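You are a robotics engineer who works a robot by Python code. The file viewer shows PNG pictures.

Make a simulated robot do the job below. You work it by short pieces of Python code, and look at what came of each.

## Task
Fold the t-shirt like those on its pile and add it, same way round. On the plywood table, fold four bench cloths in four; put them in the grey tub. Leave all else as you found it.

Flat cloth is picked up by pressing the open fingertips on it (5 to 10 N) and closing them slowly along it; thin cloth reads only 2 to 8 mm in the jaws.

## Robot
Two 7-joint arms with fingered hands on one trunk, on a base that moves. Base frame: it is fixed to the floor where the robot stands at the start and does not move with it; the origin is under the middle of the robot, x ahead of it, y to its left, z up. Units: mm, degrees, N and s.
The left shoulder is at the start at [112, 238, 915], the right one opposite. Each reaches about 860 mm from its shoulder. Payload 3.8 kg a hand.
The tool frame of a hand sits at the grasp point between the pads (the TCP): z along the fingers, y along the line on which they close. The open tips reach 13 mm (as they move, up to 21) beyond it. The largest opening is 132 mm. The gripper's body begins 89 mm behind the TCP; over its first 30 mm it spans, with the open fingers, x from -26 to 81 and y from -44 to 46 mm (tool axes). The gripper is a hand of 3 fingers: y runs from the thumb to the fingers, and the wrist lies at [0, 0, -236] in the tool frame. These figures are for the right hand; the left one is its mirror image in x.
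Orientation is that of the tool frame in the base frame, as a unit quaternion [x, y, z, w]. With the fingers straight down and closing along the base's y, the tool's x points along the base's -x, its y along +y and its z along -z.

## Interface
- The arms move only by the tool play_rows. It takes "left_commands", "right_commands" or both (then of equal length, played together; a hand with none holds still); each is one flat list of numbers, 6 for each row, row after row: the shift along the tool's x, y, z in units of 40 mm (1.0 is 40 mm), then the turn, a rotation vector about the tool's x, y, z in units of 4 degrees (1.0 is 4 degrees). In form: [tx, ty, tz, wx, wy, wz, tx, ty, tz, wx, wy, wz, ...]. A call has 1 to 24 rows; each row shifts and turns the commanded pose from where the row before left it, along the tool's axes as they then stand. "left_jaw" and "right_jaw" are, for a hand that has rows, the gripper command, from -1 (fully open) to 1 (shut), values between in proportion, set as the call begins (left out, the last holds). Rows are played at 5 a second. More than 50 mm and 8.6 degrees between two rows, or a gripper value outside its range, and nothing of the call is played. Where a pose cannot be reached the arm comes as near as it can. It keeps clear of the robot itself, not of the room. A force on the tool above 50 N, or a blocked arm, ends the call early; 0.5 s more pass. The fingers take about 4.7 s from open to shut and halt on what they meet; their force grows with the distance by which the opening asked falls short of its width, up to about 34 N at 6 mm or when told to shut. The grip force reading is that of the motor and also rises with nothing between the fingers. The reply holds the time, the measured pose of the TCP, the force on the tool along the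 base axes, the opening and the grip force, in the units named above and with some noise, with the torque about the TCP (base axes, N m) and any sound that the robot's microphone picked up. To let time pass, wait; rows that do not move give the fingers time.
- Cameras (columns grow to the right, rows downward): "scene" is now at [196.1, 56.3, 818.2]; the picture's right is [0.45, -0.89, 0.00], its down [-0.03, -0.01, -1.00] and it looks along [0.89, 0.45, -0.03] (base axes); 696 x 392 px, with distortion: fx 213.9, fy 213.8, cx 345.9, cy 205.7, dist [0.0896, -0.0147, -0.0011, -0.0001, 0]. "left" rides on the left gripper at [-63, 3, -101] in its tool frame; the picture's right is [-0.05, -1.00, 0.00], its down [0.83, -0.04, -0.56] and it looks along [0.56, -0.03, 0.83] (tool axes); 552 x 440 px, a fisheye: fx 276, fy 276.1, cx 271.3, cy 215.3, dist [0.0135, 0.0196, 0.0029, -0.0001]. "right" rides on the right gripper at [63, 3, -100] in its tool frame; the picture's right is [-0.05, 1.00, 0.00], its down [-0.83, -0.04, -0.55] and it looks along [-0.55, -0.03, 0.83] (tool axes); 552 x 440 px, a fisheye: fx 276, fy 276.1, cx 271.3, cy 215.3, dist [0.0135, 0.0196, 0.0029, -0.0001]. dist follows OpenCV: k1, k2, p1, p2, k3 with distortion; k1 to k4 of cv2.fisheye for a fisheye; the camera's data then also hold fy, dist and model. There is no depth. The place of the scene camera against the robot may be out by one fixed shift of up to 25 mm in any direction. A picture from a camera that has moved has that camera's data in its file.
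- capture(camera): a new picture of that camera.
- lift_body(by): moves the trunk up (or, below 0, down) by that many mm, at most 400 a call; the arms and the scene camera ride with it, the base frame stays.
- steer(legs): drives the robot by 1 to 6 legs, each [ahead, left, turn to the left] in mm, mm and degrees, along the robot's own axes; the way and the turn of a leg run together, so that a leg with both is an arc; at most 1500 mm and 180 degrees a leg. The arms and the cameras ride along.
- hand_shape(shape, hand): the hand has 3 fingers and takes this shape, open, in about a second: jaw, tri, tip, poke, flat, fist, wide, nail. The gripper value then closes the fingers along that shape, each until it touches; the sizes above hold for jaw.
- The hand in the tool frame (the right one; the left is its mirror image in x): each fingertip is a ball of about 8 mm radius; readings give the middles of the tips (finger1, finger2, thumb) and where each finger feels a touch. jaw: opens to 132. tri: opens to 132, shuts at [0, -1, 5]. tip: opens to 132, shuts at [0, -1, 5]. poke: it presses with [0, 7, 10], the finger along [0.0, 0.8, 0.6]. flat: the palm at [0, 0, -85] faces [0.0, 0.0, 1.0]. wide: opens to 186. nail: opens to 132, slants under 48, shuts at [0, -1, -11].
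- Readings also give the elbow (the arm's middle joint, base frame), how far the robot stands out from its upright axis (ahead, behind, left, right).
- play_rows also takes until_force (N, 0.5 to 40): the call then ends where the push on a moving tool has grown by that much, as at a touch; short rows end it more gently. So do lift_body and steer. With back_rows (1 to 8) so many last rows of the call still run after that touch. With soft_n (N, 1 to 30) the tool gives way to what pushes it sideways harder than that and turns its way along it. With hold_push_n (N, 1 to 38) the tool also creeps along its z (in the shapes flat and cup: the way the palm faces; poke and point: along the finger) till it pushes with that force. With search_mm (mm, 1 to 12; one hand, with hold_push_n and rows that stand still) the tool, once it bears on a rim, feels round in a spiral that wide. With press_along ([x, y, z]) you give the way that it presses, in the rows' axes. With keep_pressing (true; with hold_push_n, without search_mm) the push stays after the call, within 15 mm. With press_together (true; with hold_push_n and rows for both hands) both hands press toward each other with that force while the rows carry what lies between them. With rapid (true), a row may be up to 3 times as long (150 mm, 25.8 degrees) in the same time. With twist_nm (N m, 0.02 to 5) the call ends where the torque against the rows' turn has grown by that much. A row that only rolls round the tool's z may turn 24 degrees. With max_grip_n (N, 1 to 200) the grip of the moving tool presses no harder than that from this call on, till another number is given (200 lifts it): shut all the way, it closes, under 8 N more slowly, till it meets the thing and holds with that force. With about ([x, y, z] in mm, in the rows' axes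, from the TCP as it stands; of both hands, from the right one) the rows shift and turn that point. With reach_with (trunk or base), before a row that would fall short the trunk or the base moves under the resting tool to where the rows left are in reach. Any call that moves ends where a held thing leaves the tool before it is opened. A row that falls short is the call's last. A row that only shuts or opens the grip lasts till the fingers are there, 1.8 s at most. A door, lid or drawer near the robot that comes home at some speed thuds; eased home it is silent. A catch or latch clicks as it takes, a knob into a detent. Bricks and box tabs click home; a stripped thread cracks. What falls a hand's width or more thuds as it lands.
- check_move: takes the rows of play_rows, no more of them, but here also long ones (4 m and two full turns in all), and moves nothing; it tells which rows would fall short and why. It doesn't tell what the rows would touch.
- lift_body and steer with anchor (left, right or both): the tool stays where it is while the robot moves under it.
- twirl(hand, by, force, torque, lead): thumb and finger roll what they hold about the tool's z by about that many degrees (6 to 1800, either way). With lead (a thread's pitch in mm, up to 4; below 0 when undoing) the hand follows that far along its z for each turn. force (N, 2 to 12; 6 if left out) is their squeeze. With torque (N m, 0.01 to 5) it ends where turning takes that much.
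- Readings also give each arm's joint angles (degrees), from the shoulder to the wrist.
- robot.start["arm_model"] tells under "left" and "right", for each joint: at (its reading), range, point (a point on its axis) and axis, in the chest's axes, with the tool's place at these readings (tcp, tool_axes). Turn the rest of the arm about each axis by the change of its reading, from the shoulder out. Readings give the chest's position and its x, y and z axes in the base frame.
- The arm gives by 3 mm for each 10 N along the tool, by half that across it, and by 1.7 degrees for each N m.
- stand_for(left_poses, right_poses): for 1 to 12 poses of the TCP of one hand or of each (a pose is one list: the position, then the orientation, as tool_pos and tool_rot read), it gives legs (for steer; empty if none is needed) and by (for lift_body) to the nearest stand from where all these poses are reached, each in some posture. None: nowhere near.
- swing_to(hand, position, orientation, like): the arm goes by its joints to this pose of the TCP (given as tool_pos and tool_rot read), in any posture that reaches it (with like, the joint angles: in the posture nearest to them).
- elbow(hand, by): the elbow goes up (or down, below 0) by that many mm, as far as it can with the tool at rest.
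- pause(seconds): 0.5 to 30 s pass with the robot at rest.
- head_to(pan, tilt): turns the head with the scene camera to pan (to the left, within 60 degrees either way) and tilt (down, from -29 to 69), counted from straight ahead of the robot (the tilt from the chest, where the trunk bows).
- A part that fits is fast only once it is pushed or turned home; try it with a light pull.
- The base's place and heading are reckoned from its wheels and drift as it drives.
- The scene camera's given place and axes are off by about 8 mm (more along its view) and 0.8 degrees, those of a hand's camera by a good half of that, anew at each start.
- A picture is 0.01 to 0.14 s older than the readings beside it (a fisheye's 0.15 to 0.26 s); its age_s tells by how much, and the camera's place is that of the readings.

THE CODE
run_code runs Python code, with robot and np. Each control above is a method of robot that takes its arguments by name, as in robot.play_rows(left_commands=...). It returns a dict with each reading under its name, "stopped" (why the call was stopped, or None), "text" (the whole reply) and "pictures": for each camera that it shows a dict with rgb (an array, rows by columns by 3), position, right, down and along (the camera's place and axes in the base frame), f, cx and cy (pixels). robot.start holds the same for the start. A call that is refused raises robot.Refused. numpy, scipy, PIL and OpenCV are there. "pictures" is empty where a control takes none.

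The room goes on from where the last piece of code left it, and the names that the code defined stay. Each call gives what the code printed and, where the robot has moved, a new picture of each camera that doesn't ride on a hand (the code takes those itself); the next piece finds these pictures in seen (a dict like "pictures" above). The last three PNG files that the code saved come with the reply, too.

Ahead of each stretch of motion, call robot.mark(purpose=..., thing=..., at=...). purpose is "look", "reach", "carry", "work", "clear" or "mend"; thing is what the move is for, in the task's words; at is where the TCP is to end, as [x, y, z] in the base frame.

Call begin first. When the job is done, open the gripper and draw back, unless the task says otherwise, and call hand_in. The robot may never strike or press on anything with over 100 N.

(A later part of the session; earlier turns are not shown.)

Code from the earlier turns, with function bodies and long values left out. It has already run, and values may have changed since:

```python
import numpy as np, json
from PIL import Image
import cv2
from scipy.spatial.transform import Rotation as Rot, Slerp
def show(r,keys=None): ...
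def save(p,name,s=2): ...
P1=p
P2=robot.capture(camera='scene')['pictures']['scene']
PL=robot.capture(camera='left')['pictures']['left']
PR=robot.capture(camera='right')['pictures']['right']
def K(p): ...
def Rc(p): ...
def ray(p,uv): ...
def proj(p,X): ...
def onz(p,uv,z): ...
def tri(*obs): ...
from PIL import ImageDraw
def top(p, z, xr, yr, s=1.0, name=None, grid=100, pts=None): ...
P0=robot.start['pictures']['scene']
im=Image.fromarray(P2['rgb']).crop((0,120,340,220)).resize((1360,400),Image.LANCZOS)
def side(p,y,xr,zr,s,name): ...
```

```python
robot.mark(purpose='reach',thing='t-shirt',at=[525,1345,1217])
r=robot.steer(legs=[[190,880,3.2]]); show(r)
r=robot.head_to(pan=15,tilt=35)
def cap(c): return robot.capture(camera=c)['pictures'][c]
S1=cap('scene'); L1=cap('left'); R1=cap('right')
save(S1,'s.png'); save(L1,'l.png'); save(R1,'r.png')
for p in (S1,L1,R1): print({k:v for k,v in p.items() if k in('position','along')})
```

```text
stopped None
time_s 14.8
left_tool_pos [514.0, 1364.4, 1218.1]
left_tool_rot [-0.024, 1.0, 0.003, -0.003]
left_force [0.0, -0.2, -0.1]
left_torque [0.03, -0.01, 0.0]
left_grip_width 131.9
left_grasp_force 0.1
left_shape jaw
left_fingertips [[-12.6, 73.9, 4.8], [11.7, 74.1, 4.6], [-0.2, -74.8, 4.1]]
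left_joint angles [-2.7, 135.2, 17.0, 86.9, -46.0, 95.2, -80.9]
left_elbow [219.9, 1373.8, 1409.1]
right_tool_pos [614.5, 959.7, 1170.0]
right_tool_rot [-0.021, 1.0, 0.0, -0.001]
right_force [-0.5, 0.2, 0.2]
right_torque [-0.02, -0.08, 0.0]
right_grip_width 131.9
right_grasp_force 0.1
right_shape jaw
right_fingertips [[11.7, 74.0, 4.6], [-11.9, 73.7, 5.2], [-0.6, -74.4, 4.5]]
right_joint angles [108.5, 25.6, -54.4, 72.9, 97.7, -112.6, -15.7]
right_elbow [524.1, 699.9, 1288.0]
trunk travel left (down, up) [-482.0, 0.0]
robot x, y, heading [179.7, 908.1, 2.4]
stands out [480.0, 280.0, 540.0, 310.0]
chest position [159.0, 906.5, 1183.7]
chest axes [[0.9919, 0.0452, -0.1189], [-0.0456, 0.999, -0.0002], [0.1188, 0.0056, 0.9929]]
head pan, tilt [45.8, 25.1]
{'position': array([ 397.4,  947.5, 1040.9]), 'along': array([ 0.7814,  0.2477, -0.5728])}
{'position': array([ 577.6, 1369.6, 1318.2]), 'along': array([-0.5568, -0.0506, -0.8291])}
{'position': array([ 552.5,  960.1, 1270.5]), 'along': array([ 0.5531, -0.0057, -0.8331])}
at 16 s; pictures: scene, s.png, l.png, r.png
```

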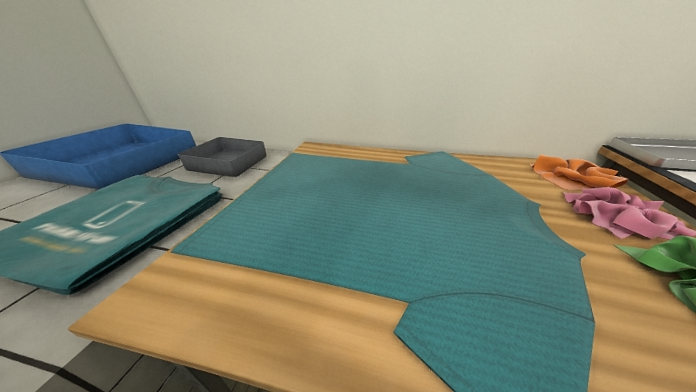

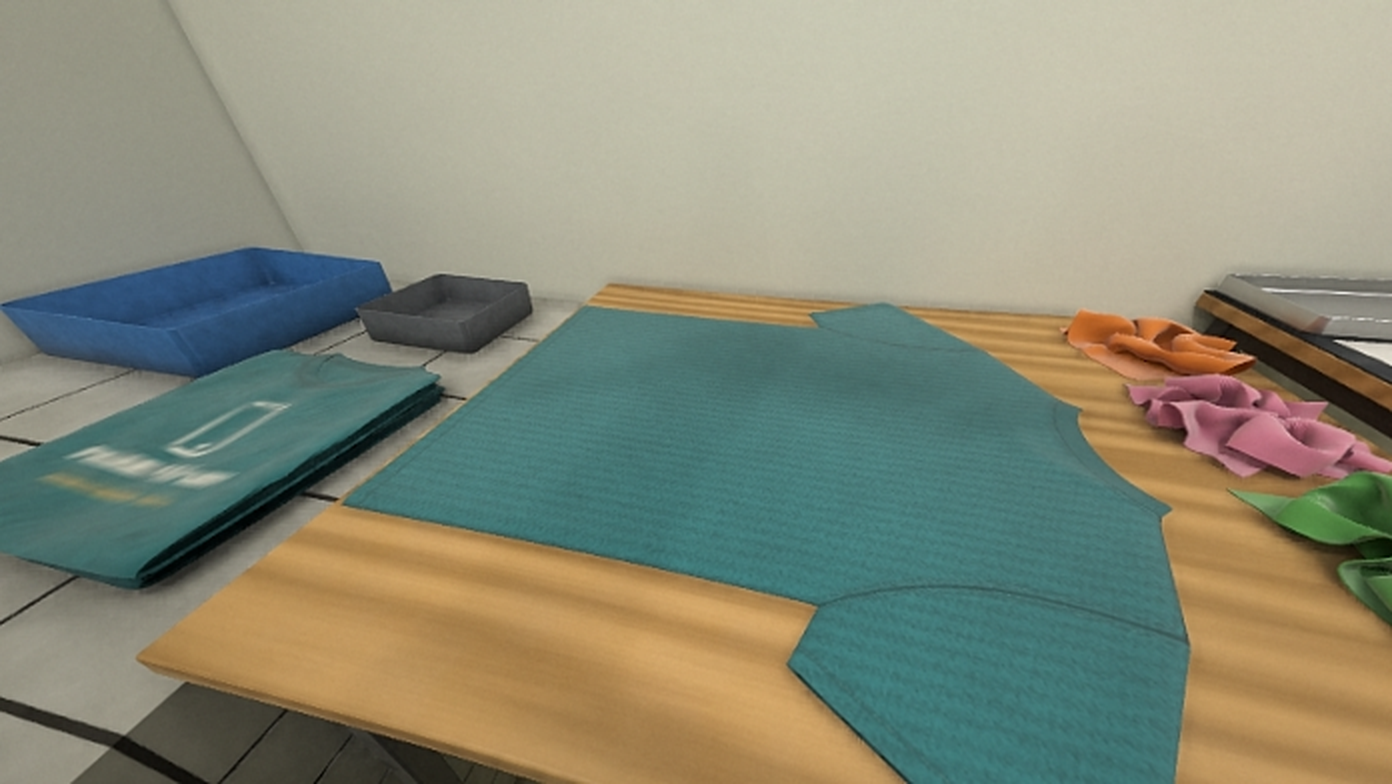

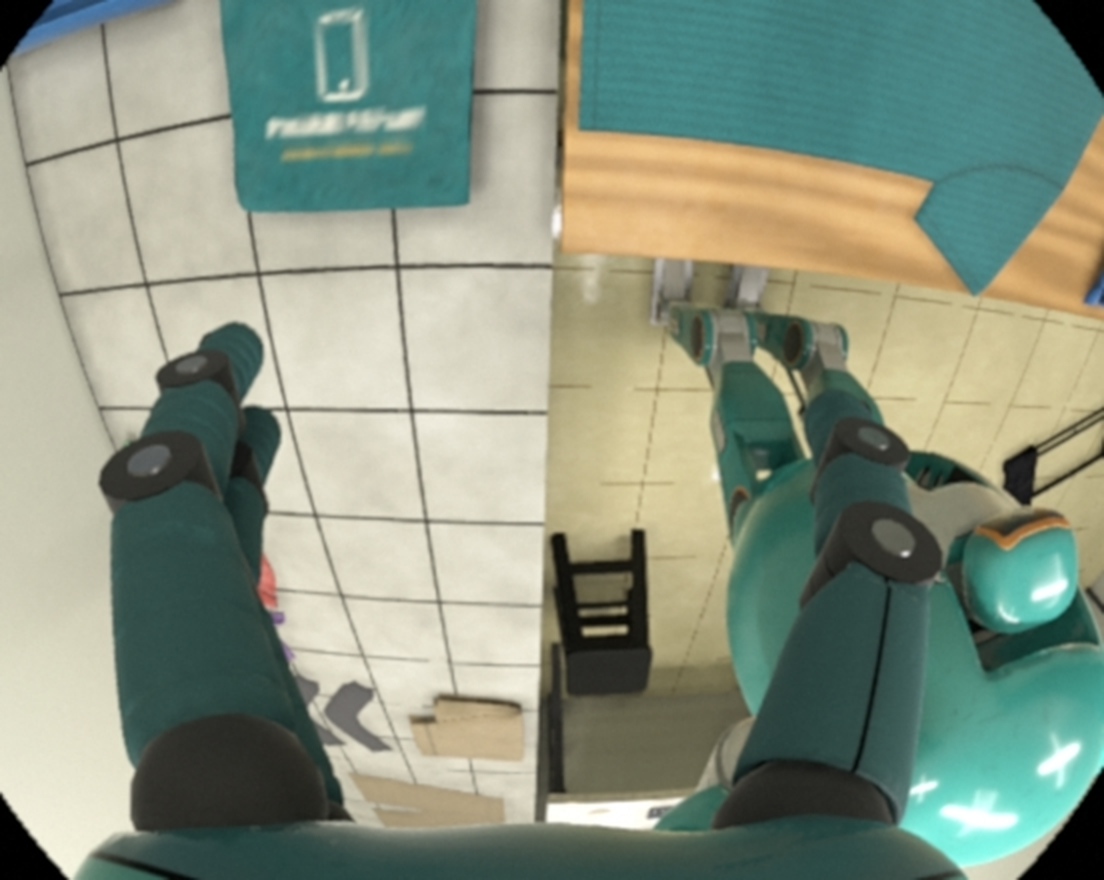

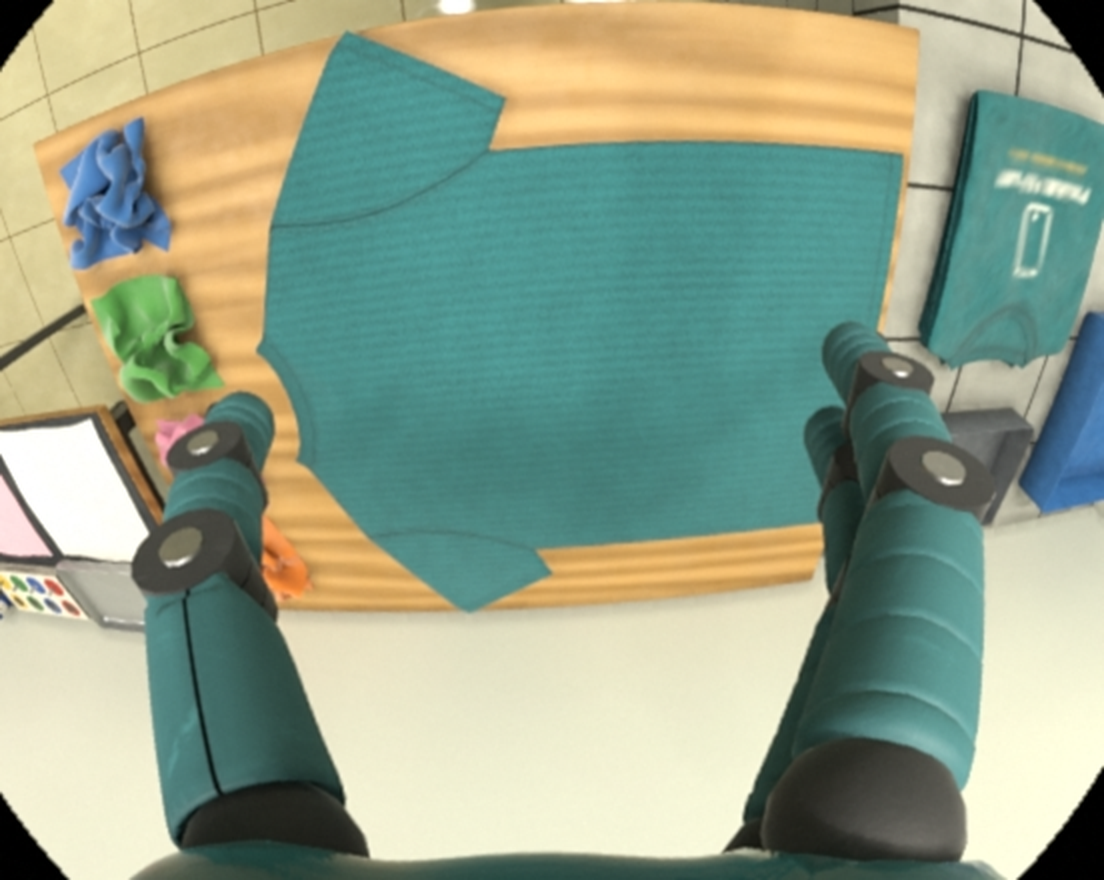

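```python
h=lambda u,v:(u/2,v/2)
print('table NL',tri((S1,h(136,657)),(L1,h(562,252)),(R1,h(918,30))))
print('hem near',tri((S1,h(342,504)),(L1,h(580,129)),(R1,h(903,153))))
print('armpit near',tri((S1,h(817,605)),(L1,h(933,181)),(R1,h(492,151))))
print('sleeve in near',tri((S1,h(787,664)),(L1,h(915,217)),(R1,h(506,98))))
print('sleeve tip near',tri((L1,h(978,295)),(R1,h(345,31))))
print('collar near',tri((S1,h(1172,511)),(R1,h(257,349))))
print('collar far',tri((S1,h(1081,409)),(R1,h(297,461))))
print('sleeve tip far',tri((S1,h(886,303)),(R1,h(470,612))))
print('sleeve in far',tri((S1,h(811,314)),(R1,h(552,573))))
print('pile near right',tri((S1,h(138,578)),(L1,h(468,204)),(R1,h(976,92))))
print('pile far right',tri((S1,h(440,376)),(R1,h(926,345))))
print('tub near left top',tri((S1,h(356,308)),(R1,h(1033,431))))
top(R1,750,(400,1300),(330,1750),0.8,'t.png')
top(L1,735,(300,800),(1100,1800),1.4,'t2.png',grid=50)
Image.fromarray(S1['rgb']).crop((0,120,280,310)).resize((1400,950),Image.LANCZOS).save('c.png')
```

```text
table NL (array([ 432. , 1333.5,  740.5]), [array([-10.5,   6.3]), array([ 2.3, -5.1]), array([ 1.6, -1.1])])
hem near (array([ 562.5, 1329.9,  744.5]), [array([-5.5,  3.2]), array([ 2.8, -4.5]), array([ 1. , -0.9])])
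armpit near (array([591.5, 916. , 743.4]), [array([-0.8,  2.9]), array([ 2.6, -2. ]), array([ 1.6, -1.8])])
sleeve in near (array([543.1, 930.9, 747.5]), [array([-0.1,  3.7]), array([ 2.1, -1.9]), array([ 2. , -1.4])])
sleeve tip near (array([466.2, 780. , 735.5]), [array([ 0.2, -0.7]), array([-0.1, -1.1])])
collar near (array([790.5, 631.5, 739.1]), [array([1.9, 0.3]), array([0.9, 0.2])])
collar far (array([948.5, 643.6, 740.6]), [array([1.3, 0.1]), array([0.8, 0.1])])
sleeve tip far (array([1233.6,  842. ,  746.6]), [array([-0., -0.]), array([-0.,  0.])])
sleeve in far (array([1138.2,  966.6,  749.6]), [array([-0.3, -0. ]), array([-0.4,  0. ])])
pile near right (array([ 474.2, 1437.8,  719.4]), [array([-10.5,   4.8]), array([ 2.6, -6.5]), array([ 1.6, -1.6])])
pile far right (array([ 782.8, 1425.1,  741.2]), [array([-0.2, -0. ]), array([-0.2,  0.1])])
tub near left top (array([ 900.4, 1685.8,  756.8]), [array([0.1, 0. ]), array([ 0.1, -0. ])])
at 16 s; pictures: t.png, t2.png, c.png
```

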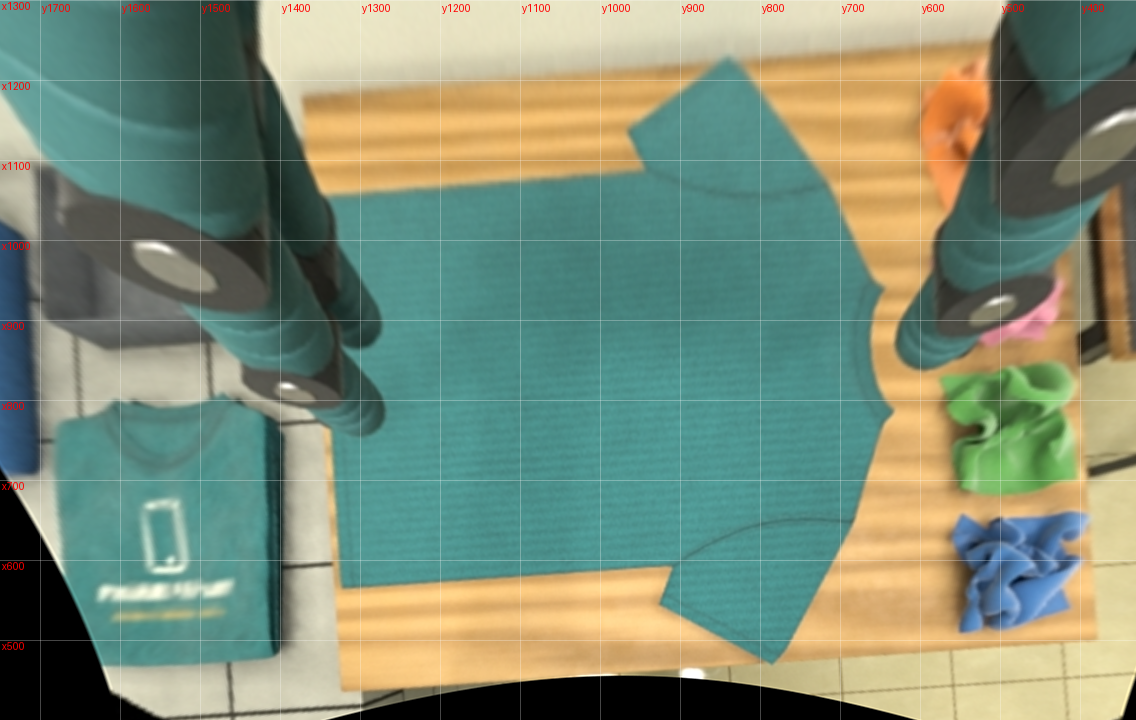

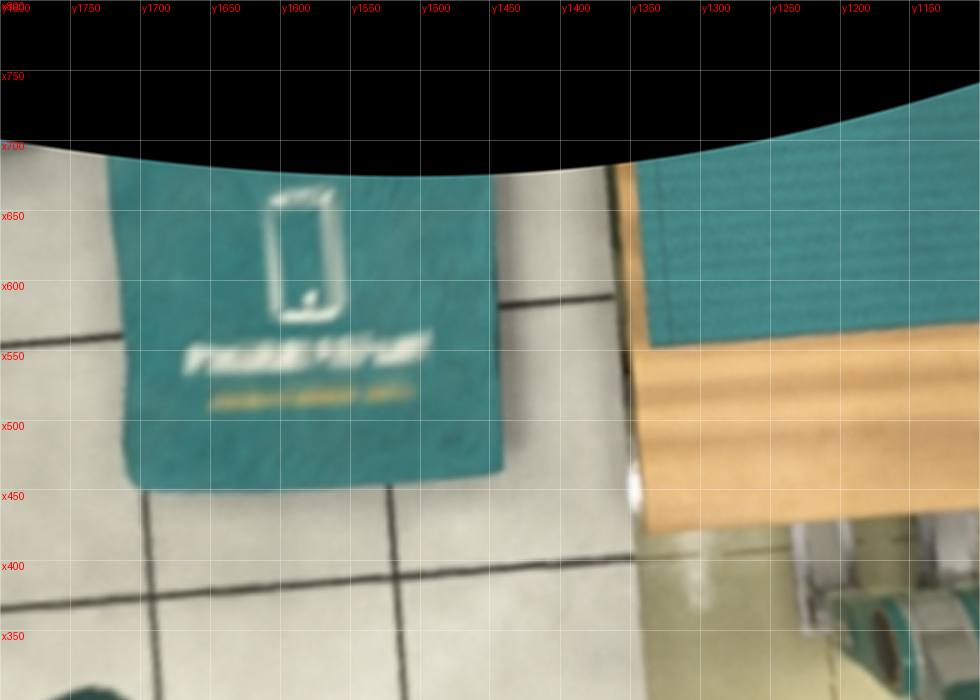

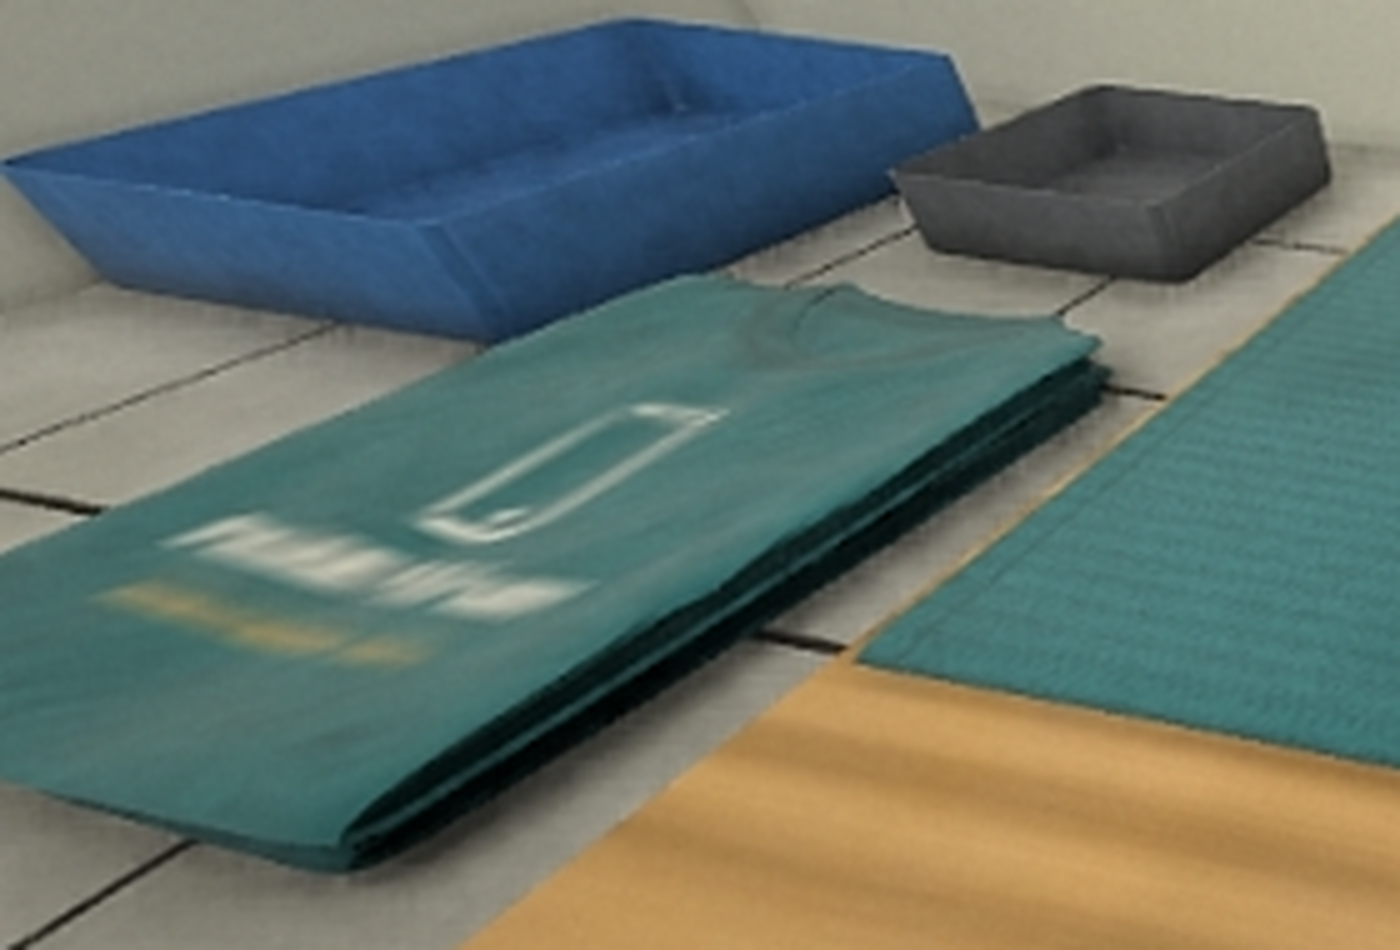

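```python
from scipy.optimize import least_squares
AM=robot.start['arm_model']
ST={}
def upd(r):
    for k,v in r.items():
        if k not in('pictures',): ST[k]=v
    return r
upd(r)
def fk(hand,q,full=False):
    m=AM[hand]; R=np.eye(3); t=np.zeros(3); pts=[]
    for i in range(7):
        a=np.array(m['axis'][i]); a/=np.linalg.norm(a); p=np.array(m['point'][i])
        pts.append(R@p+t)
        Ri=cv2.Rodrigues(a*np.radians(q[i]-m['at'][i]))[0]
        t=R@(p-Ri@p)+t; R=R@Ri
    T=np.array(m['tool_axes']).T
    out=(R@np.array(m['tcp'])+t,R@T)
    return out+(pts,) if full else out
def chest(): return np.array(ST['chest position']),np.array(ST['chest axes']).T
def pose(hand): return np.array(ST[hand+'_tool_pos']),Rot.from_quat(ST[hand+'_tool_rot']).as_matrix()
for hd in('left','right'):
    c,C=chest(); p,R=fk(hd,ST[hd+'_joint angles']); print(c+C@p,pose(hd)[0],np.round(C@R,2))
def chest_at(x,y,hdg,lift):
    f=-lift/262.; til=np.radians(6.9+30.2*f); Rz=Rot.from_euler('z',hdg,degrees=True).as_matrix()
    return np.array([x,y,0])+Rz@np.array([-18+88*f,0,1184-258*f]),Rz@Rot.from_euler('y',til).as_matrix()
def ik(hand,p,R,ch=None,q0=None,w=0.02):
    c,C=ch or chest(); pl=C.T@(np.array(p)-c); Rl=C.T@R
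    rg=np.array(AM[hand]['range']); q0=np.clip(np.array(q0 if q0 is not None else ST[hand+'_joint angles'],float),rg[:,0]+1,rg[:,1]-1)
    def f(q):
        a,A=fk(hand,q); return np.r_[a-pl,300*cv2.Rodrigues(A.T@Rl)[0].ravel(),w*(q-q0)]
    s=least_squares(f,q0,bounds=(rg[:,0],rg[:,1]),max_nfev=60)
    return s.x.round(0),round(float(np.linalg.norm(s.fun[:6])),1)
def ori(yaw,tilt=0,tdir=0):
    # yaw: heading of tool y (thumb->fingers) in base; tilt: fingers lean toward heading tdir
    y=np.array([np.cos(np.radians(yaw)),np.sin(np.radians(yaw)),0]); z=np.array([0,0,-1.]); R=np.c_[np.cross(y,z),y,z]
    ax=np.array([np.sin(np.radians(tdir)),-np.cos(np.radians(tdir)),0])
    return Rot.from_rotvec(ax*np.radians(tilt)).as_matrix()@R
print(ori(90,30,0).round(2))
def Q(R): return Rot.from_matrix(R).as_quat().tolist()
for hd,p in(('left',(590,1300,765)),('right',(520,850,765))):
    for yaw in range(-180,180,45):
        print(hd,yaw,ik(hd,p,ori(yaw)))
```

```text
[ 514.18999649 1364.40580136 1218.25007851] [ 514.2 1364.2 1218.1] [[-1.   -0.05 -0.01]
 [-0.05  1.    0.01]
 [ 0.01  0.01 -1.  ]]
[ 614.86490584  959.75825584 1169.75051884] [ 614.8  959.6 1169.8] [[-1.   -0.04 -0.  ]
 [-0.04  1.    0.  ]
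 [ 0.    0.   -1.  ]]
[[-0.87  0.    0.5 ]
 [ 0.    1.    0.  ]
 [-0.5   0.   -0.87]]
left -180 (array([-66., 147.,  30., 101., -65.,  27.,  26.]), 74.9)
left -135 (array([-66., 147.,  30., 101., -65.,  27.,  71.]), 74.9)
left -90 (array([-66., 147.,  30., 101., -65.,  27., 116.]), 74.9)
left -45 (array([ -66.,  147.,   30.,  108.,  -90.,   25., -172.]), 83.6)
left 0 (array([ -66.,  147.,   30.,  101.,  -65.,   27., -154.]), 74.9)
left 45 (array([ -66.,  147.,   30.,  101.,  -65.,   27., -109.]), 74.9)
left 90 (array([-66., 147.,  30., 101., -65.,  27., -64.]), 74.9)
left 135 (array([-66., 147.,  30., 101., -65.,  27., -19.]), 74.9)
right -180 (array([ 74.,  39., -90., 110.,  67., -72., -88.]), 0.0)
right -135 (array([  78.,   39.,  -95.,  110.,   69.,  -68., -131.]), 0.0)
right -90 (array([  88.,   37., -106.,  110.,   74.,  -58., -172.]), 0.0)
right -45 (array([  40.,   26.,  -49.,  109.,   43., -106.,  115.]), 0.0)
right 0 (array([ 48.,  32., -59., 109.,  51., -98.,  78.]), 0.0)
right 45 (array([ 56.,  36., -69., 110.,  58., -89.,  39.]), 0.0)
right 90 (array([ 63.,  38., -77., 110.,  62., -83.,  -2.]), 0.0)
right 135 (array([ 69.,  39., -84., 110.,  65., -77., -45.]), 0.0)
at 16 s; pictures: none, as the robot has not moved
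```

```python
rng=np.random.default_rng(0)
def iks(hand,p,R,ch=None,n=12):
    rg=np.array(AM[hand]['range']); out=[]; c,C=ch or chest()
    for i in range(n):
        q,e=ik(hand,p,R,(c,C),rng.uniform(rg[:,0],rg[:,1]),w=0.001)
        if e<2:
            el=c+C@fk(hand,q,True)[2][3]; out.append((int(np.min(np.minimum(q-rg[:,0],rg[:,1]-q))),q.astype(int).tolist(),el.round().astype(int).tolist()))
    return sorted(out,reverse=True)
for yaw in(-90,0,180,90):
    print(yaw)
    for o in iks('left',(590,1300,765),ori(yaw))[:6]: print('  ',o)
ZT=744
pts={'hemN':(903,153),'pitN':(492,151),'slinN':(506,98),'tipN':(345,31),'shN':(272,226),'colN':(257,349),'colF':(297,461),'shF':(372,537),'tipF':(470,612),'slinF':(552,573),'pitF':(539,549),'tNL':(918,30),'tNR':(34,144),'tFL':(812,579)}
for k,v in pts.items(): print(k,onz(R1,h(*v),ZT).round())
print(onz(S1,h(585,306),ZT),onz(S1,h(342,504),ZT))
top(S1,ZT,(400,1300),(330,1750),0.8,'t.png')
```

```text
-90
   (30, [35, 60, -36, 92, -116, 85, 116], [315, 1409, 1045])
   (24, [30, 54, -26, 92, 58, -91, -67], [304, 1394, 1012])
   (22, [30, 52, -24, 92, -124, 93, 112], [307, 1388, 1004])
   (11, [26, 39, -7, 91, 41, -104, -78], [300, 1343, 953])
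   (8, [90, -10, 123, 93, -74, -70, -164], [486, 1043, 1111])
   (2, [102, 2, 145, 92, 92, 52, 13], [508, 1081, 1185])
0
   (35, [38, 63, -43, 92, 68, -80, 28], [320, 1415, 1062])
   (30, [86, 69, -117, 93, 97, -44, 34], [402, 1390, 1213])
   (19, [28, 49, -19, 92, 53, -96, 20], [301, 1379, 990])
   (17, [27, 46, -16, 92, 50, -98, 18], [299, 1369, 977])
   (10, [84, -13, 114, 93, 111, 77, 109], [473, 1038, 1081])
180
   (51, [59, 72, -77, 93, -98, 63, 33], [353, 1422, 1142])
   (33, [37, 62, -41, 92, -113, 82, 28], [318, 1413, 1056])
   (30, [34, 59, -35, 92, -116, 85, 26], [313, 1407, 1038])
   (22, [91, 67, -125, 93, -79, 40, 33], [412, 1379, 1227])
   (11, [26, 39, -8, 92, -138, 104, 12], [300, 1342, 953])
   (7, [100, -2, 140, 92, -85, -57, 104], [503, 1064, 1169])
90
   (51, [67, 72, -89, 93, -94, 57, -56], [368, 1415, 1163])
   (48, [68, 72, -90, 93, 86, -57, 124], [369, 1414, 1166])
   (48, [67, 72, -89, 93, 86, -57, 124], [368, 1415, 1163])
   (44, [77, 72, -103, 93, 91, -51, 124], [382, 1407, 1191])
   (42, [78, 71, -105, 93, -88, 50, -56], [387, 1403, 1192])
   (33, [36, 61, -40, 92, -114, 82, -62], [316, 1411, 1050])
hemN [[ 565. 1328.  744.]]
pitN [[595. 913. 744.]]
slinN [[546. 927. 744.]]
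tipN [[470. 783. 744.]]
shN [[650. 684. 744.]]
colN [[788. 632. 744.]]
colF [[946. 643. 744.]]
shF [[1076.  719.  744.]]
tipF [[1237.  841.  744.]]
slinF [[1144.  968.  744.]]
pitF [[1095.  950.  744.]]
tNL [[ 436. 1327.  744.]]
tNR [[501. 375. 744.]]
tFL [[1188. 1380.  744.]]
[[1065.7371286  1365.47528126  744.        ]] [[ 570.86360889 1328.79294001  744.        ]]
at 16 s; pictures: t.png
```

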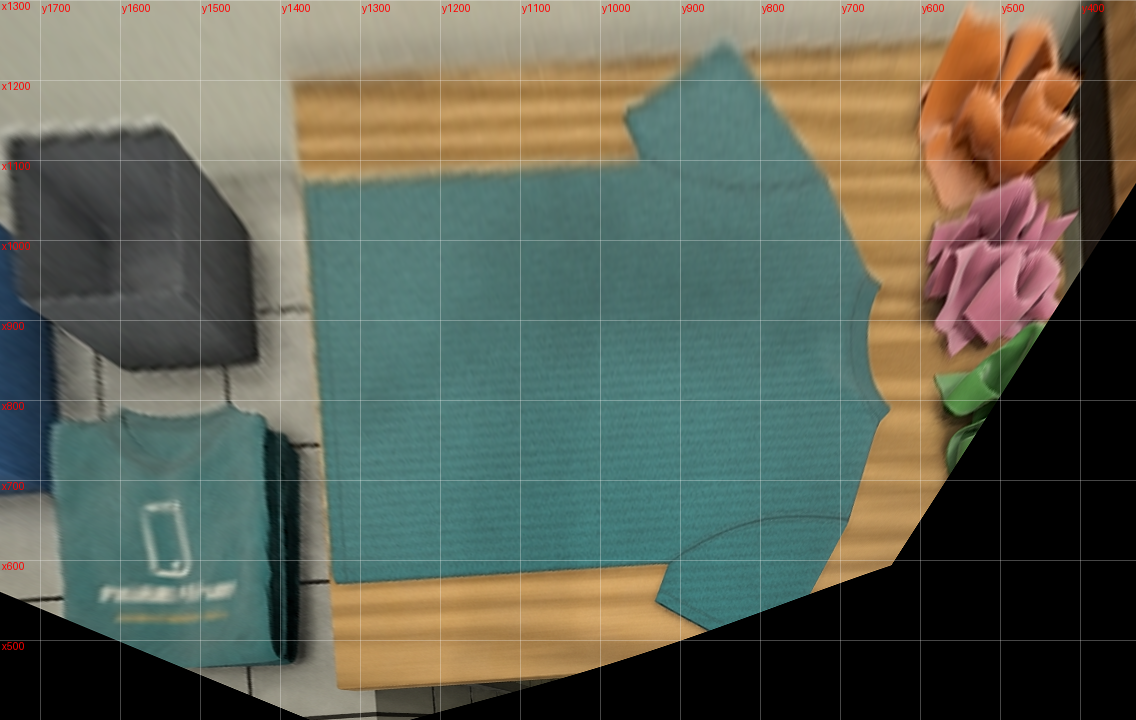

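```python
from scipy.interpolate import PchipInterpolator
def jaw(w): return float(np.clip(1-2*w/132.,-1,1))
def brief(r=None):
    r=r or ST
    print('t',r['time_s'],'stopped',r['stopped'],'base',r['robot x, y, heading'],'trunk',r['trunk travel left (down, up)'])
    for hd in('left','right'):
        print(' ',hd,r[hd+'_tool_pos'],'F',r[hd+'_force'],'w',r[hd+'_grip_width'],'g',r[hd+'_grasp_force'],'q',np.round(r[hd+'_joint angles']).astype(int).tolist())
    for k in r:
        if 'sound' in k or 'touch' in k or 'heard' in k: print(' ',k,r[k])
def dense(start,wps,m=400):
    # waypoints (pos,R) -> smooth curve sampled on the waypoint index
    P=np.array([start[0]]+[w[0] for w in wps],float); Rs=[start[1]]
    for w in wps: Rs.append(Rs[-1] if w[1] is None else w[1])
    return P,Rot.from_matrix(np.array(Rs))
def plan(L=None,R=None,step=30,astep=7,n=None,smooth=True,starts=None):
    H={k:v for k,v in(('left',L),('right',R)) if v}
    D={k:dense((starts or {}).get(k) or pose(k),v) for k,v in H.items()}
    nw=len(next(iter(D.values()))[0])
    seg=np.zeros(nw-1)
    for P,Rs in D.values():
        seg=np.maximum(seg,np.maximum(np.linalg.norm(np.diff(P,axis=0),axis=1)/step,np.degrees((Rs[:-1].inv()*Rs[1:]).magnitude())/astep))
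    T=np.r_[0,np.cumsum(np.maximum(seg,1e-3))]
    N=n or max(1,int(np.ceil(T[-1])))
    while True:
        ts=np.linspace(0,T[-1],N+1); out={}; ok=True
        for k,(P,Rs) in D.items():
            Pp=PchipInterpolator(T,P)(ts) if (smooth and nw>2) else np.array([np.interp(ts,T,P[:,i]) for i in range(3)]).T
            RR=Slerp(T,Rs)(np.clip(ts,0,T[-1]))
            rows=np.array([np.r_[RR[i].inv().apply(Pp[i+1]-Pp[i])/40,np.degrees((RR[i].inv()*RR[i+1]).as_rotvec())/4] for i in range(N)])
            if np.linalg.norm(rows[:,:3],axis=1).max()>1.23 or np.linalg.norm(rows[:,3:],axis=1).max()>2.12: ok=False
            out[k]=rows
        if ok: return out
        N+=1
def play(rows,lw=None,rw=None,**kw):
    N=len(next(iter(rows.values()))); nc=int(np.ceil(N/24)); idx=np.linspace(0,N,nc+1).round().astype(int)
    for i in range(nc):
        a={k+'_commands':[float(x) for x in v[idx[i]:idx[i+1]].ravel()] for k,v in rows.items()}
        if i==0:
            if lw is not None: a['left_jaw']=jaw(lw)
            if rw is not None: a['right_jaw']=jaw(rw)
        r=upd(robot.play_rows(**a,**kw))
        if r['stopped']: print('STOPPED',r['stopped']); break
    return r
def go(L=None,R=None,lw=None,rw=None,step=30,astep=7,n=None,smooth=True,**kw):
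    return play(plan(L,R,step,astep,n,smooth),lw,rw,**kw)
def chk(L=None,R=None,**kw):
    rows=plan(L,R,**kw); N=len(next(iter(rows.values())))
    if N>24: rows=plan(L,R,n=24,**{k:v for k,v in kw.items() if k!='n'})
    N=len(next(iter(rows.values())))
    if N>24: print('too long; first 24 only')
    r=robot.check_move(**{k+'_commands':[float(x) for x in v[:24].ravel()] for k,v in rows.items()}); print(r['text'])
def shirt(a,b,z=ZT,O=(867,637),th=4.2):
    t=np.radians(th); return np.array([O[0]+a*np.cos(t)-b*np.sin(t),O[1]+a*np.sin(t)+b*np.cos(t),z])
gL=shirt(-232,683); gR=shirt(-326,232)
print(gL,gR)
RL=ori(184.2); RR=ori(184.2+30)   # right: across the sleeve's slanted end
print(ik('right',gR+[0,0,20],RR))
chk(R=[(gR+[0,0,110],RR)])
```

```text
[ 585.60135265 1301.17452621  744.        ] [524.88421869 844.50130645 744.        ]
(array([  77.,   40.,  -93.,  109.,   69.,  -69., -122.]), 0.0)
every row is in reach
right fingertips at the last pose, as now bent (base frame): [[471.0, 793.0, 849.0], [457.0, 813.0, 849.0], [587.0, 887.0, 850.0]]
at 16 s; pictures: scene
```

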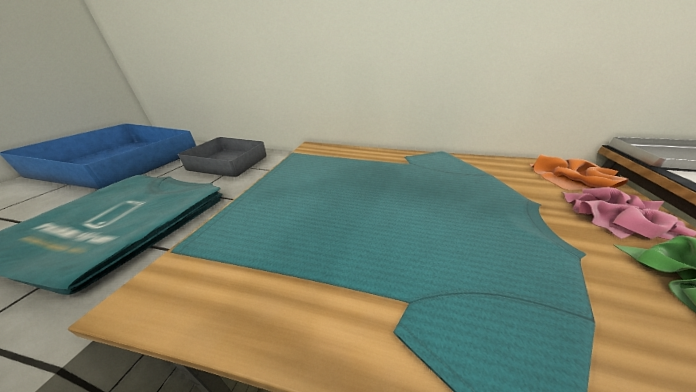

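```python
R184=ori(184.2)
gL=shirt(-226,688); gR=shirt(-332,218)
robot.mark(purpose='reach',thing='t-shirt',at=(gL+[0,0,15]).tolist())
r=upd(robot.swing_to(hand='left',position=(gL+[0,0,260]).tolist(),orientation=Q(R184),like=[59,72,-77,93,-98,63,33])); brief()
r=go(L=[(gL+[0,0,100],R184)],R=[(gR+[0,0,100],R184)],lw=36,rw=36,step=30); brief()
print(ST['left_fingertips'],ST['right_fingertips'])
L2=cap('left'); R2=cap('right'); save(L2,'l.png'); save(R2,'r.png')
```

```text
t 19.6 stopped None base [179.7, 908.1, 2.4] trunk [-482.0, 0.0]
  left [591.1, 1307.1, 1005.3] F [-0.3, 0.0, 0.0] w 131.9 g 0.0 q [78, 87, -66, 103, -81, 88, 36]
  right [614.8, 959.6, 1169.6] F [-0.1, 0.1, 0.0] w 131.9 g 0.0 q [108, 26, -54, 73, 98, -113, -16]
t 23.4 stopped None base [179.8, 908.1, 2.4] trunk [-482.0, 0.0]
  left [591.0, 1306.4, 844.4] F [-0.1, -0.2, 0.2] w 36.4 g 0.0 q [64, 78, -72, 99, -93, 71, 36]
  right [520.1, 830.2, 844.8] F [0.1, -0.1, -0.1] w 35.0 g 0.0 q [75, 46, -79, 119, 74, -82, -93]
[[-12.5, 26.0, 4.9], [12.7, 25.5, 4.4], [0.4, -27.2, 3.9]] [[12.5, 26.0, 5.2], [-12.7, 25.8, 4.9], [0.7, -27.2, 4.2]]
at 23 s; pictures: scene, l.png, r.png
```

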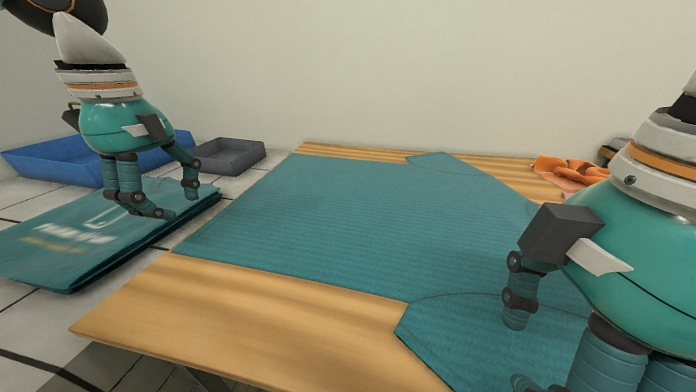

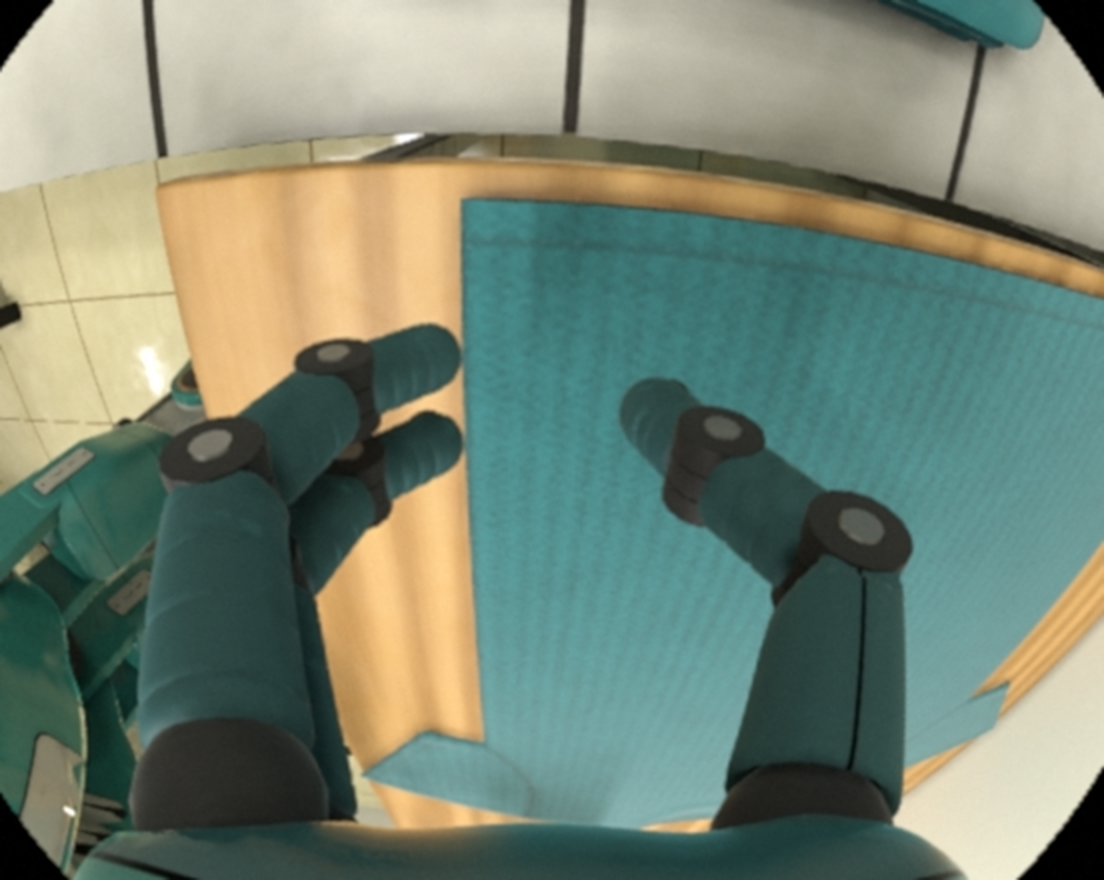

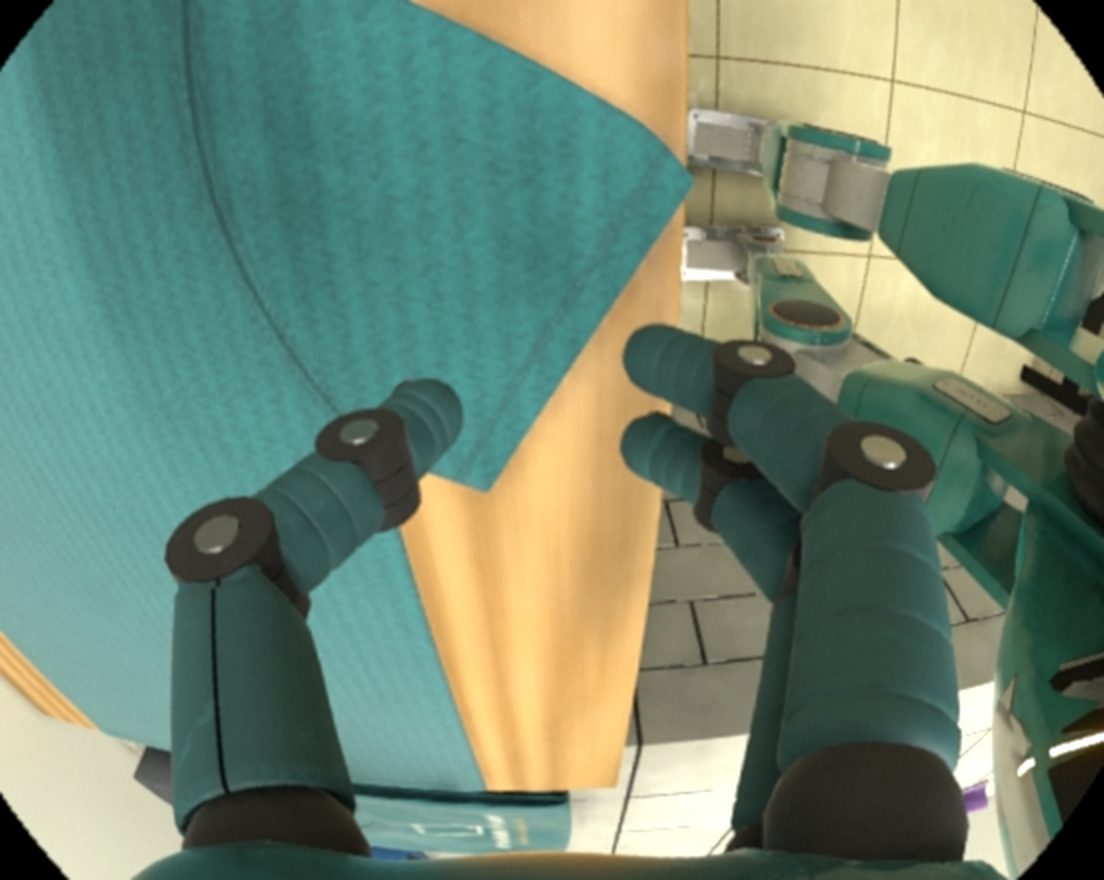

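```python
print('hem',tri((L1,h(580,129)),(L2,h(463,198))),onz(L2,h(463,198),ZT))
print('tNL',tri((L1,h(562,252)),(L2,h(158,187))),onz(L2,h(158,187),ZT))
print('tip',tri((R1,h(345,31)),(R2,h(693,181))),onz(R2,h(693,181),ZT))
print('slin',tri((R1,h(506,98)),(R2,h(488,491))),onz(R2,h(488,491),ZT))
def tips(hd,z=None):
    p,R=pose(hd); return np.array([p+R@np.array(t) for t in ST[hd+'_fingertips']])
top(L2,ZT,(420,720),(1150,1400),2.5,'t.png',grid=50,pts=tips('left'))
top(R2,ZT,(420,720),(700,1000),2.5,'t2.png',grid=50,pts=tips('right'))
```

```text
hem (array([ 555.2, 1331.6,  734.3]), [array([ 1.1, -1.3]), array([-3.8, -2.8])]) [[ 559.48327564 1331.52850337  744.        ]]
tNL (array([ 417.2, 1333.5,  727.3]), [array([ 1.3, -0.2]), array([-0.9, -2.9])]) [[ 430.65648708 1333.77631889  744.        ]]
tip (array([472.3, 789.3, 763.4]), [array([-0.1, -0.2]), array([-0.5,  0.1])]) [[466.6417149  791.56856487 744.        ]]
slin (array([544. , 928. , 753.8]), [array([ 0.1, -1. ]), array([-1.9, -0.3])]) [[543.29921984 936.42497912 744.        ]]
at 23 s; pictures: t.png, t2.png
```

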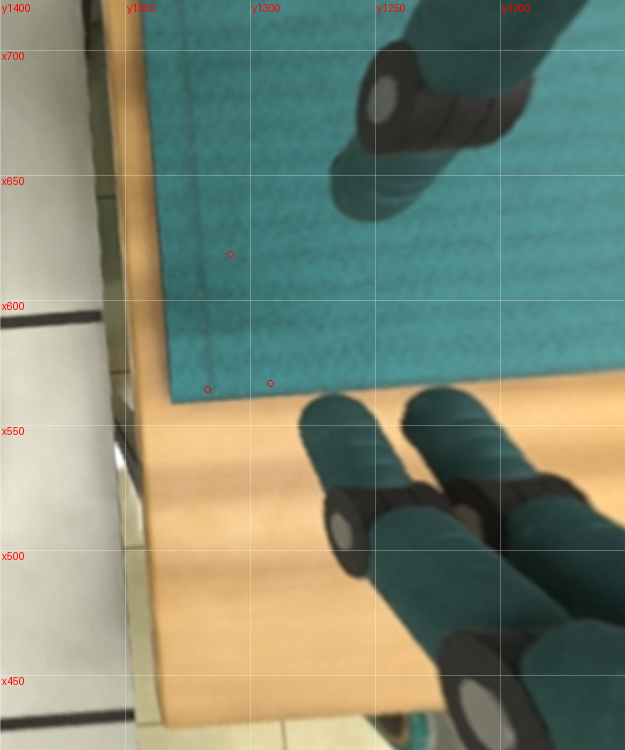

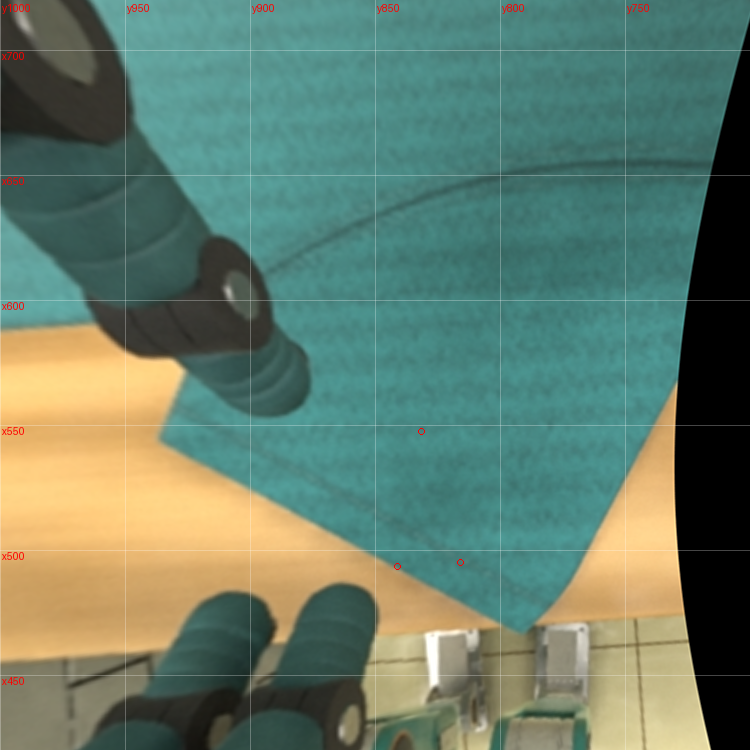

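```python
gL=np.array([593,1307,0.]); gR=np.array([526,832,0.])
go(L=[(gL+[0,0,782],R184)],R=[(gR+[0,0,782],R184)],step=22)
def still(n,hands=('left','right')): return {k:np.zeros((n,6)) for k in hands}
r=play(still(12),hold_push_n=6); brief(); print(r['text'])
```

```text
t 27.4 stopped None base [179.8, 908.1, 2.4] trunk [-482.0, 0.0]
  left [592.9, 1307.3, 764.2] F [-0.1, 1.1, 7.0] w 34.6 g 0.0 q [59, 71, -77, 91, -98, 62, 36]
  right [525.7, 832.1, 763.5] F [0.4, -0.9, 7.7] w 35.3 g 0.0 q [68, 42, -84, 110, 66, -76, -96]
time_s: 27.4
left_tool_pos: [592.9, 1307.3, 764.2]
left_tool_rot: [0.731, -0.682, 0.001, -0.002]
left_force: [-0.1, 1.1, 7.0]
left_mean force: [-0.04, 0.39, 2.92]
left_torque: [0.02, 0.02, -0.01]
left_grip_width: 34.6
left_grasp_force: 0.0
left_shape: jaw
left_fingertips: [[-12.5, 26.0, 4.9], [12.7, 25.5, 4.4], [0.4, -27.2, 3.9]]
left_joint angles: [58.9, 71.4, -76.9, 91.3, -97.9, 62.5, 35.8]
left_elbow: [354.0, 1419.9, 1140.9]
right_tool_pos: [525.7, 832.1, 763.5]
right_tool_rot: [0.734, -0.679, -0.002, 0.001]
right_force: [0.4, -0.9, 7.7]
right_mean force: [-0.11, -0.46, 2.52]
right_torque: [-0.04, 0.14, 0.02]
right_grip_width: 35.3
right_grasp_force: 0.0
right_shape: jaw
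right_fingertips: [[12.0, 24.7, 4.4], [-12.9, 24.7, 4.3], [0.7, -27.2, 4.2]]
right_joint angles: [68.4, 41.5, -84.3, 109.9, 65.6, -75.6, -96.4]
right_elbow: [490.1, 548.1, 1084.8]
left joints allow a turn about the tool's z of: [210.0, -140.0]
right joints allow a turn about the tool's z of: [300.0, -80.0]
trunk travel left (down, up): [-482.0, 0.0]
robot x, y, heading: [179.8, 908.1, 2.4]
stands out: [500.0, 280.0, 570.0, 440.0]
chest position: [158.2, 905.8, 1184.1]
chest axes: [[0.9922, 0.0453, -0.1159], [-0.0455, 0.999, 0.0002], [0.1158, 0.005, 0.9933]]
head pan, tilt: [15.0, 34.9]
at 28 s; pictures: scene
```

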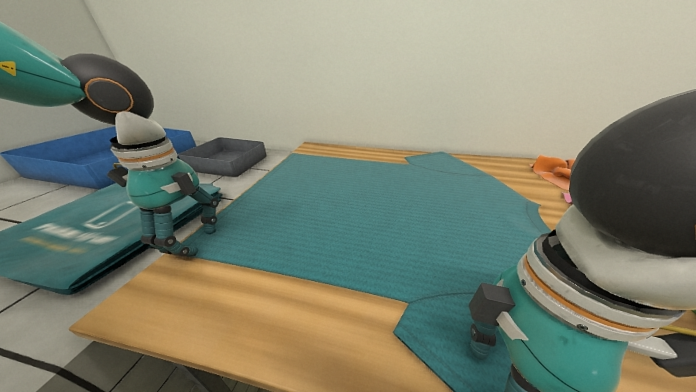

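```python
ZT=750
r=play(still(10),lw=0,rw=0,hold_push_n=6); brief()
print(ST['left_fingertips'],ST['right_fingertips'])
def hands(s=1):
    global LC,RC
    LC=cap('left'); RC=cap('right')
    im=Image.fromarray(np.hstack([LC['rgb'],RC['rgb']])); im=im.resize((int(im.width*1.5),int(im.height*1.5)),Image.LANCZOS); im.save('h.png')
hands()
```

```text
t 32.6 stopped None base [179.8, 908.1, 2.4] trunk [-482.0, 0.0]
  left [593.8, 1306.4, 764.1] F [0.9, -0.5, 4.8] w 0.0 g 33.9 q [59, 71, -77, 91, -98, 62, 36]
  right [527.1, 832.3, 763.3] F [-0.4, -0.9, 8.9] w 0.0 g 34.3 q [68, 42, -84, 110, 65, -76, -96]
[[-11.8, 2.8, 4.0], [11.5, 1.9, 5.1], [0.3, -8.0, 3.7]] [[12.1, 3.6, 5.0], [-12.4, 3.0, 4.9], [0.7, -9.0, 4.0]]
at 33 s; pictures: scene, h.png
```

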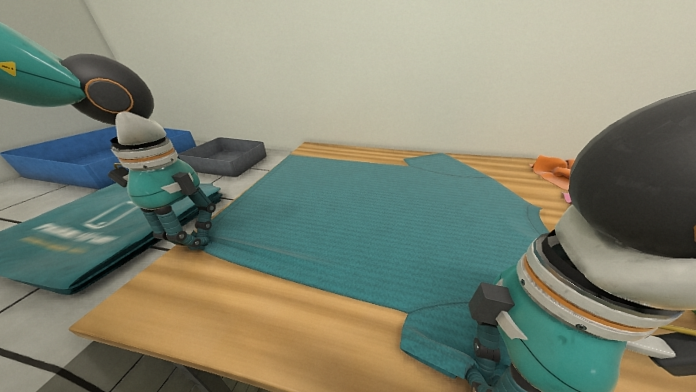

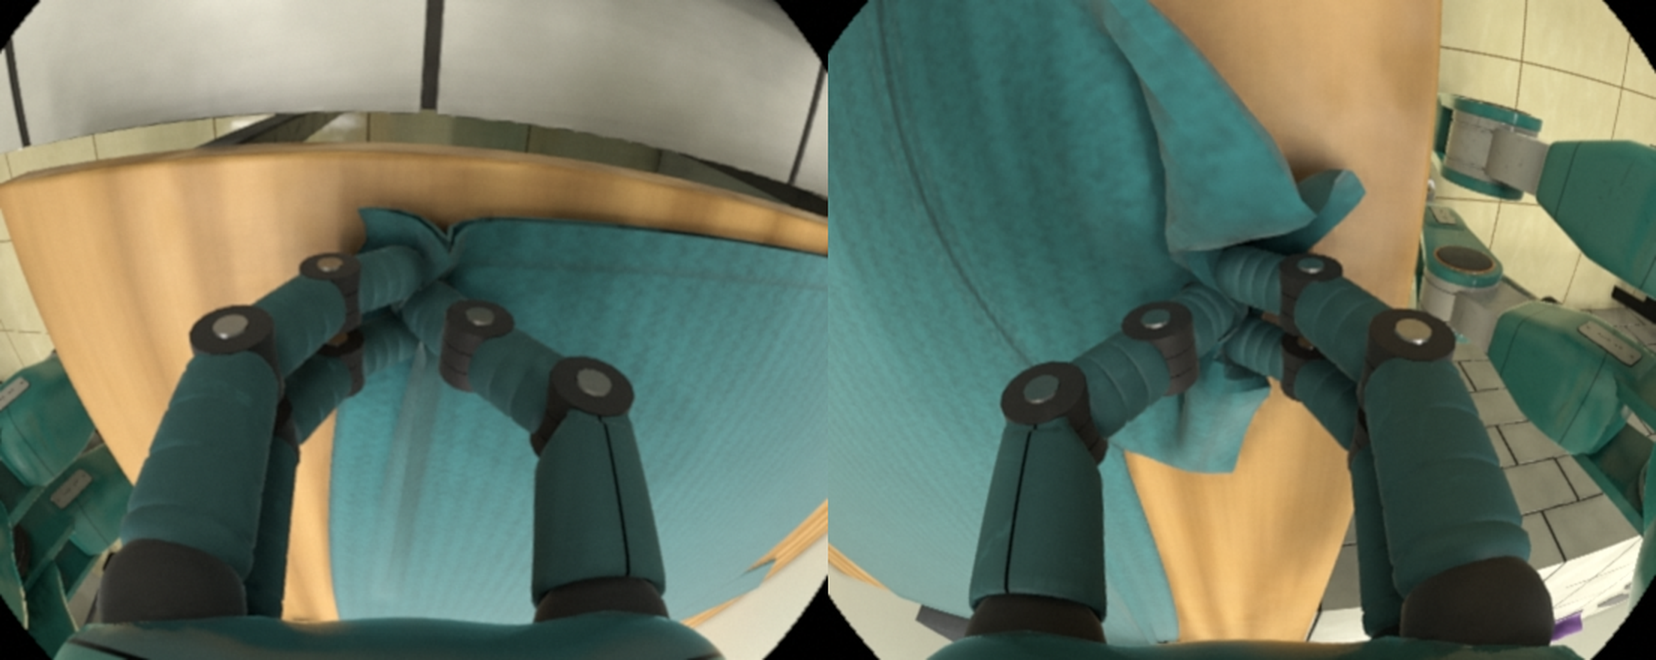

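```python
robot.mark(purpose='work',thing='t-shirt',at=[390,1295,795])
pl,_=pose('left'); pr,_=pose('right')
r=go(L=[(pl+[-10,0,30],R184)],R=[(pr+[-10,0,30],R184)],step=10); brief(); hands()
```

```text
t 35.0 stopped None base [179.8, 908.1, 2.4] trunk [-482.0, 0.0]
  left [583.3, 1307.4, 790.8] F [0.6, -0.5, -0.3] w 0.0 g 34.0 q [60, 75, -76, 96, -96, 65, 38]
  right [515.5, 831.9, 789.1] F [0.3, -0.3, -0.1] w 0.0 g 34.0 q [70, 43, -83, 115, 67, -78, -93]
at 35 s; pictures: scene, h.png
```

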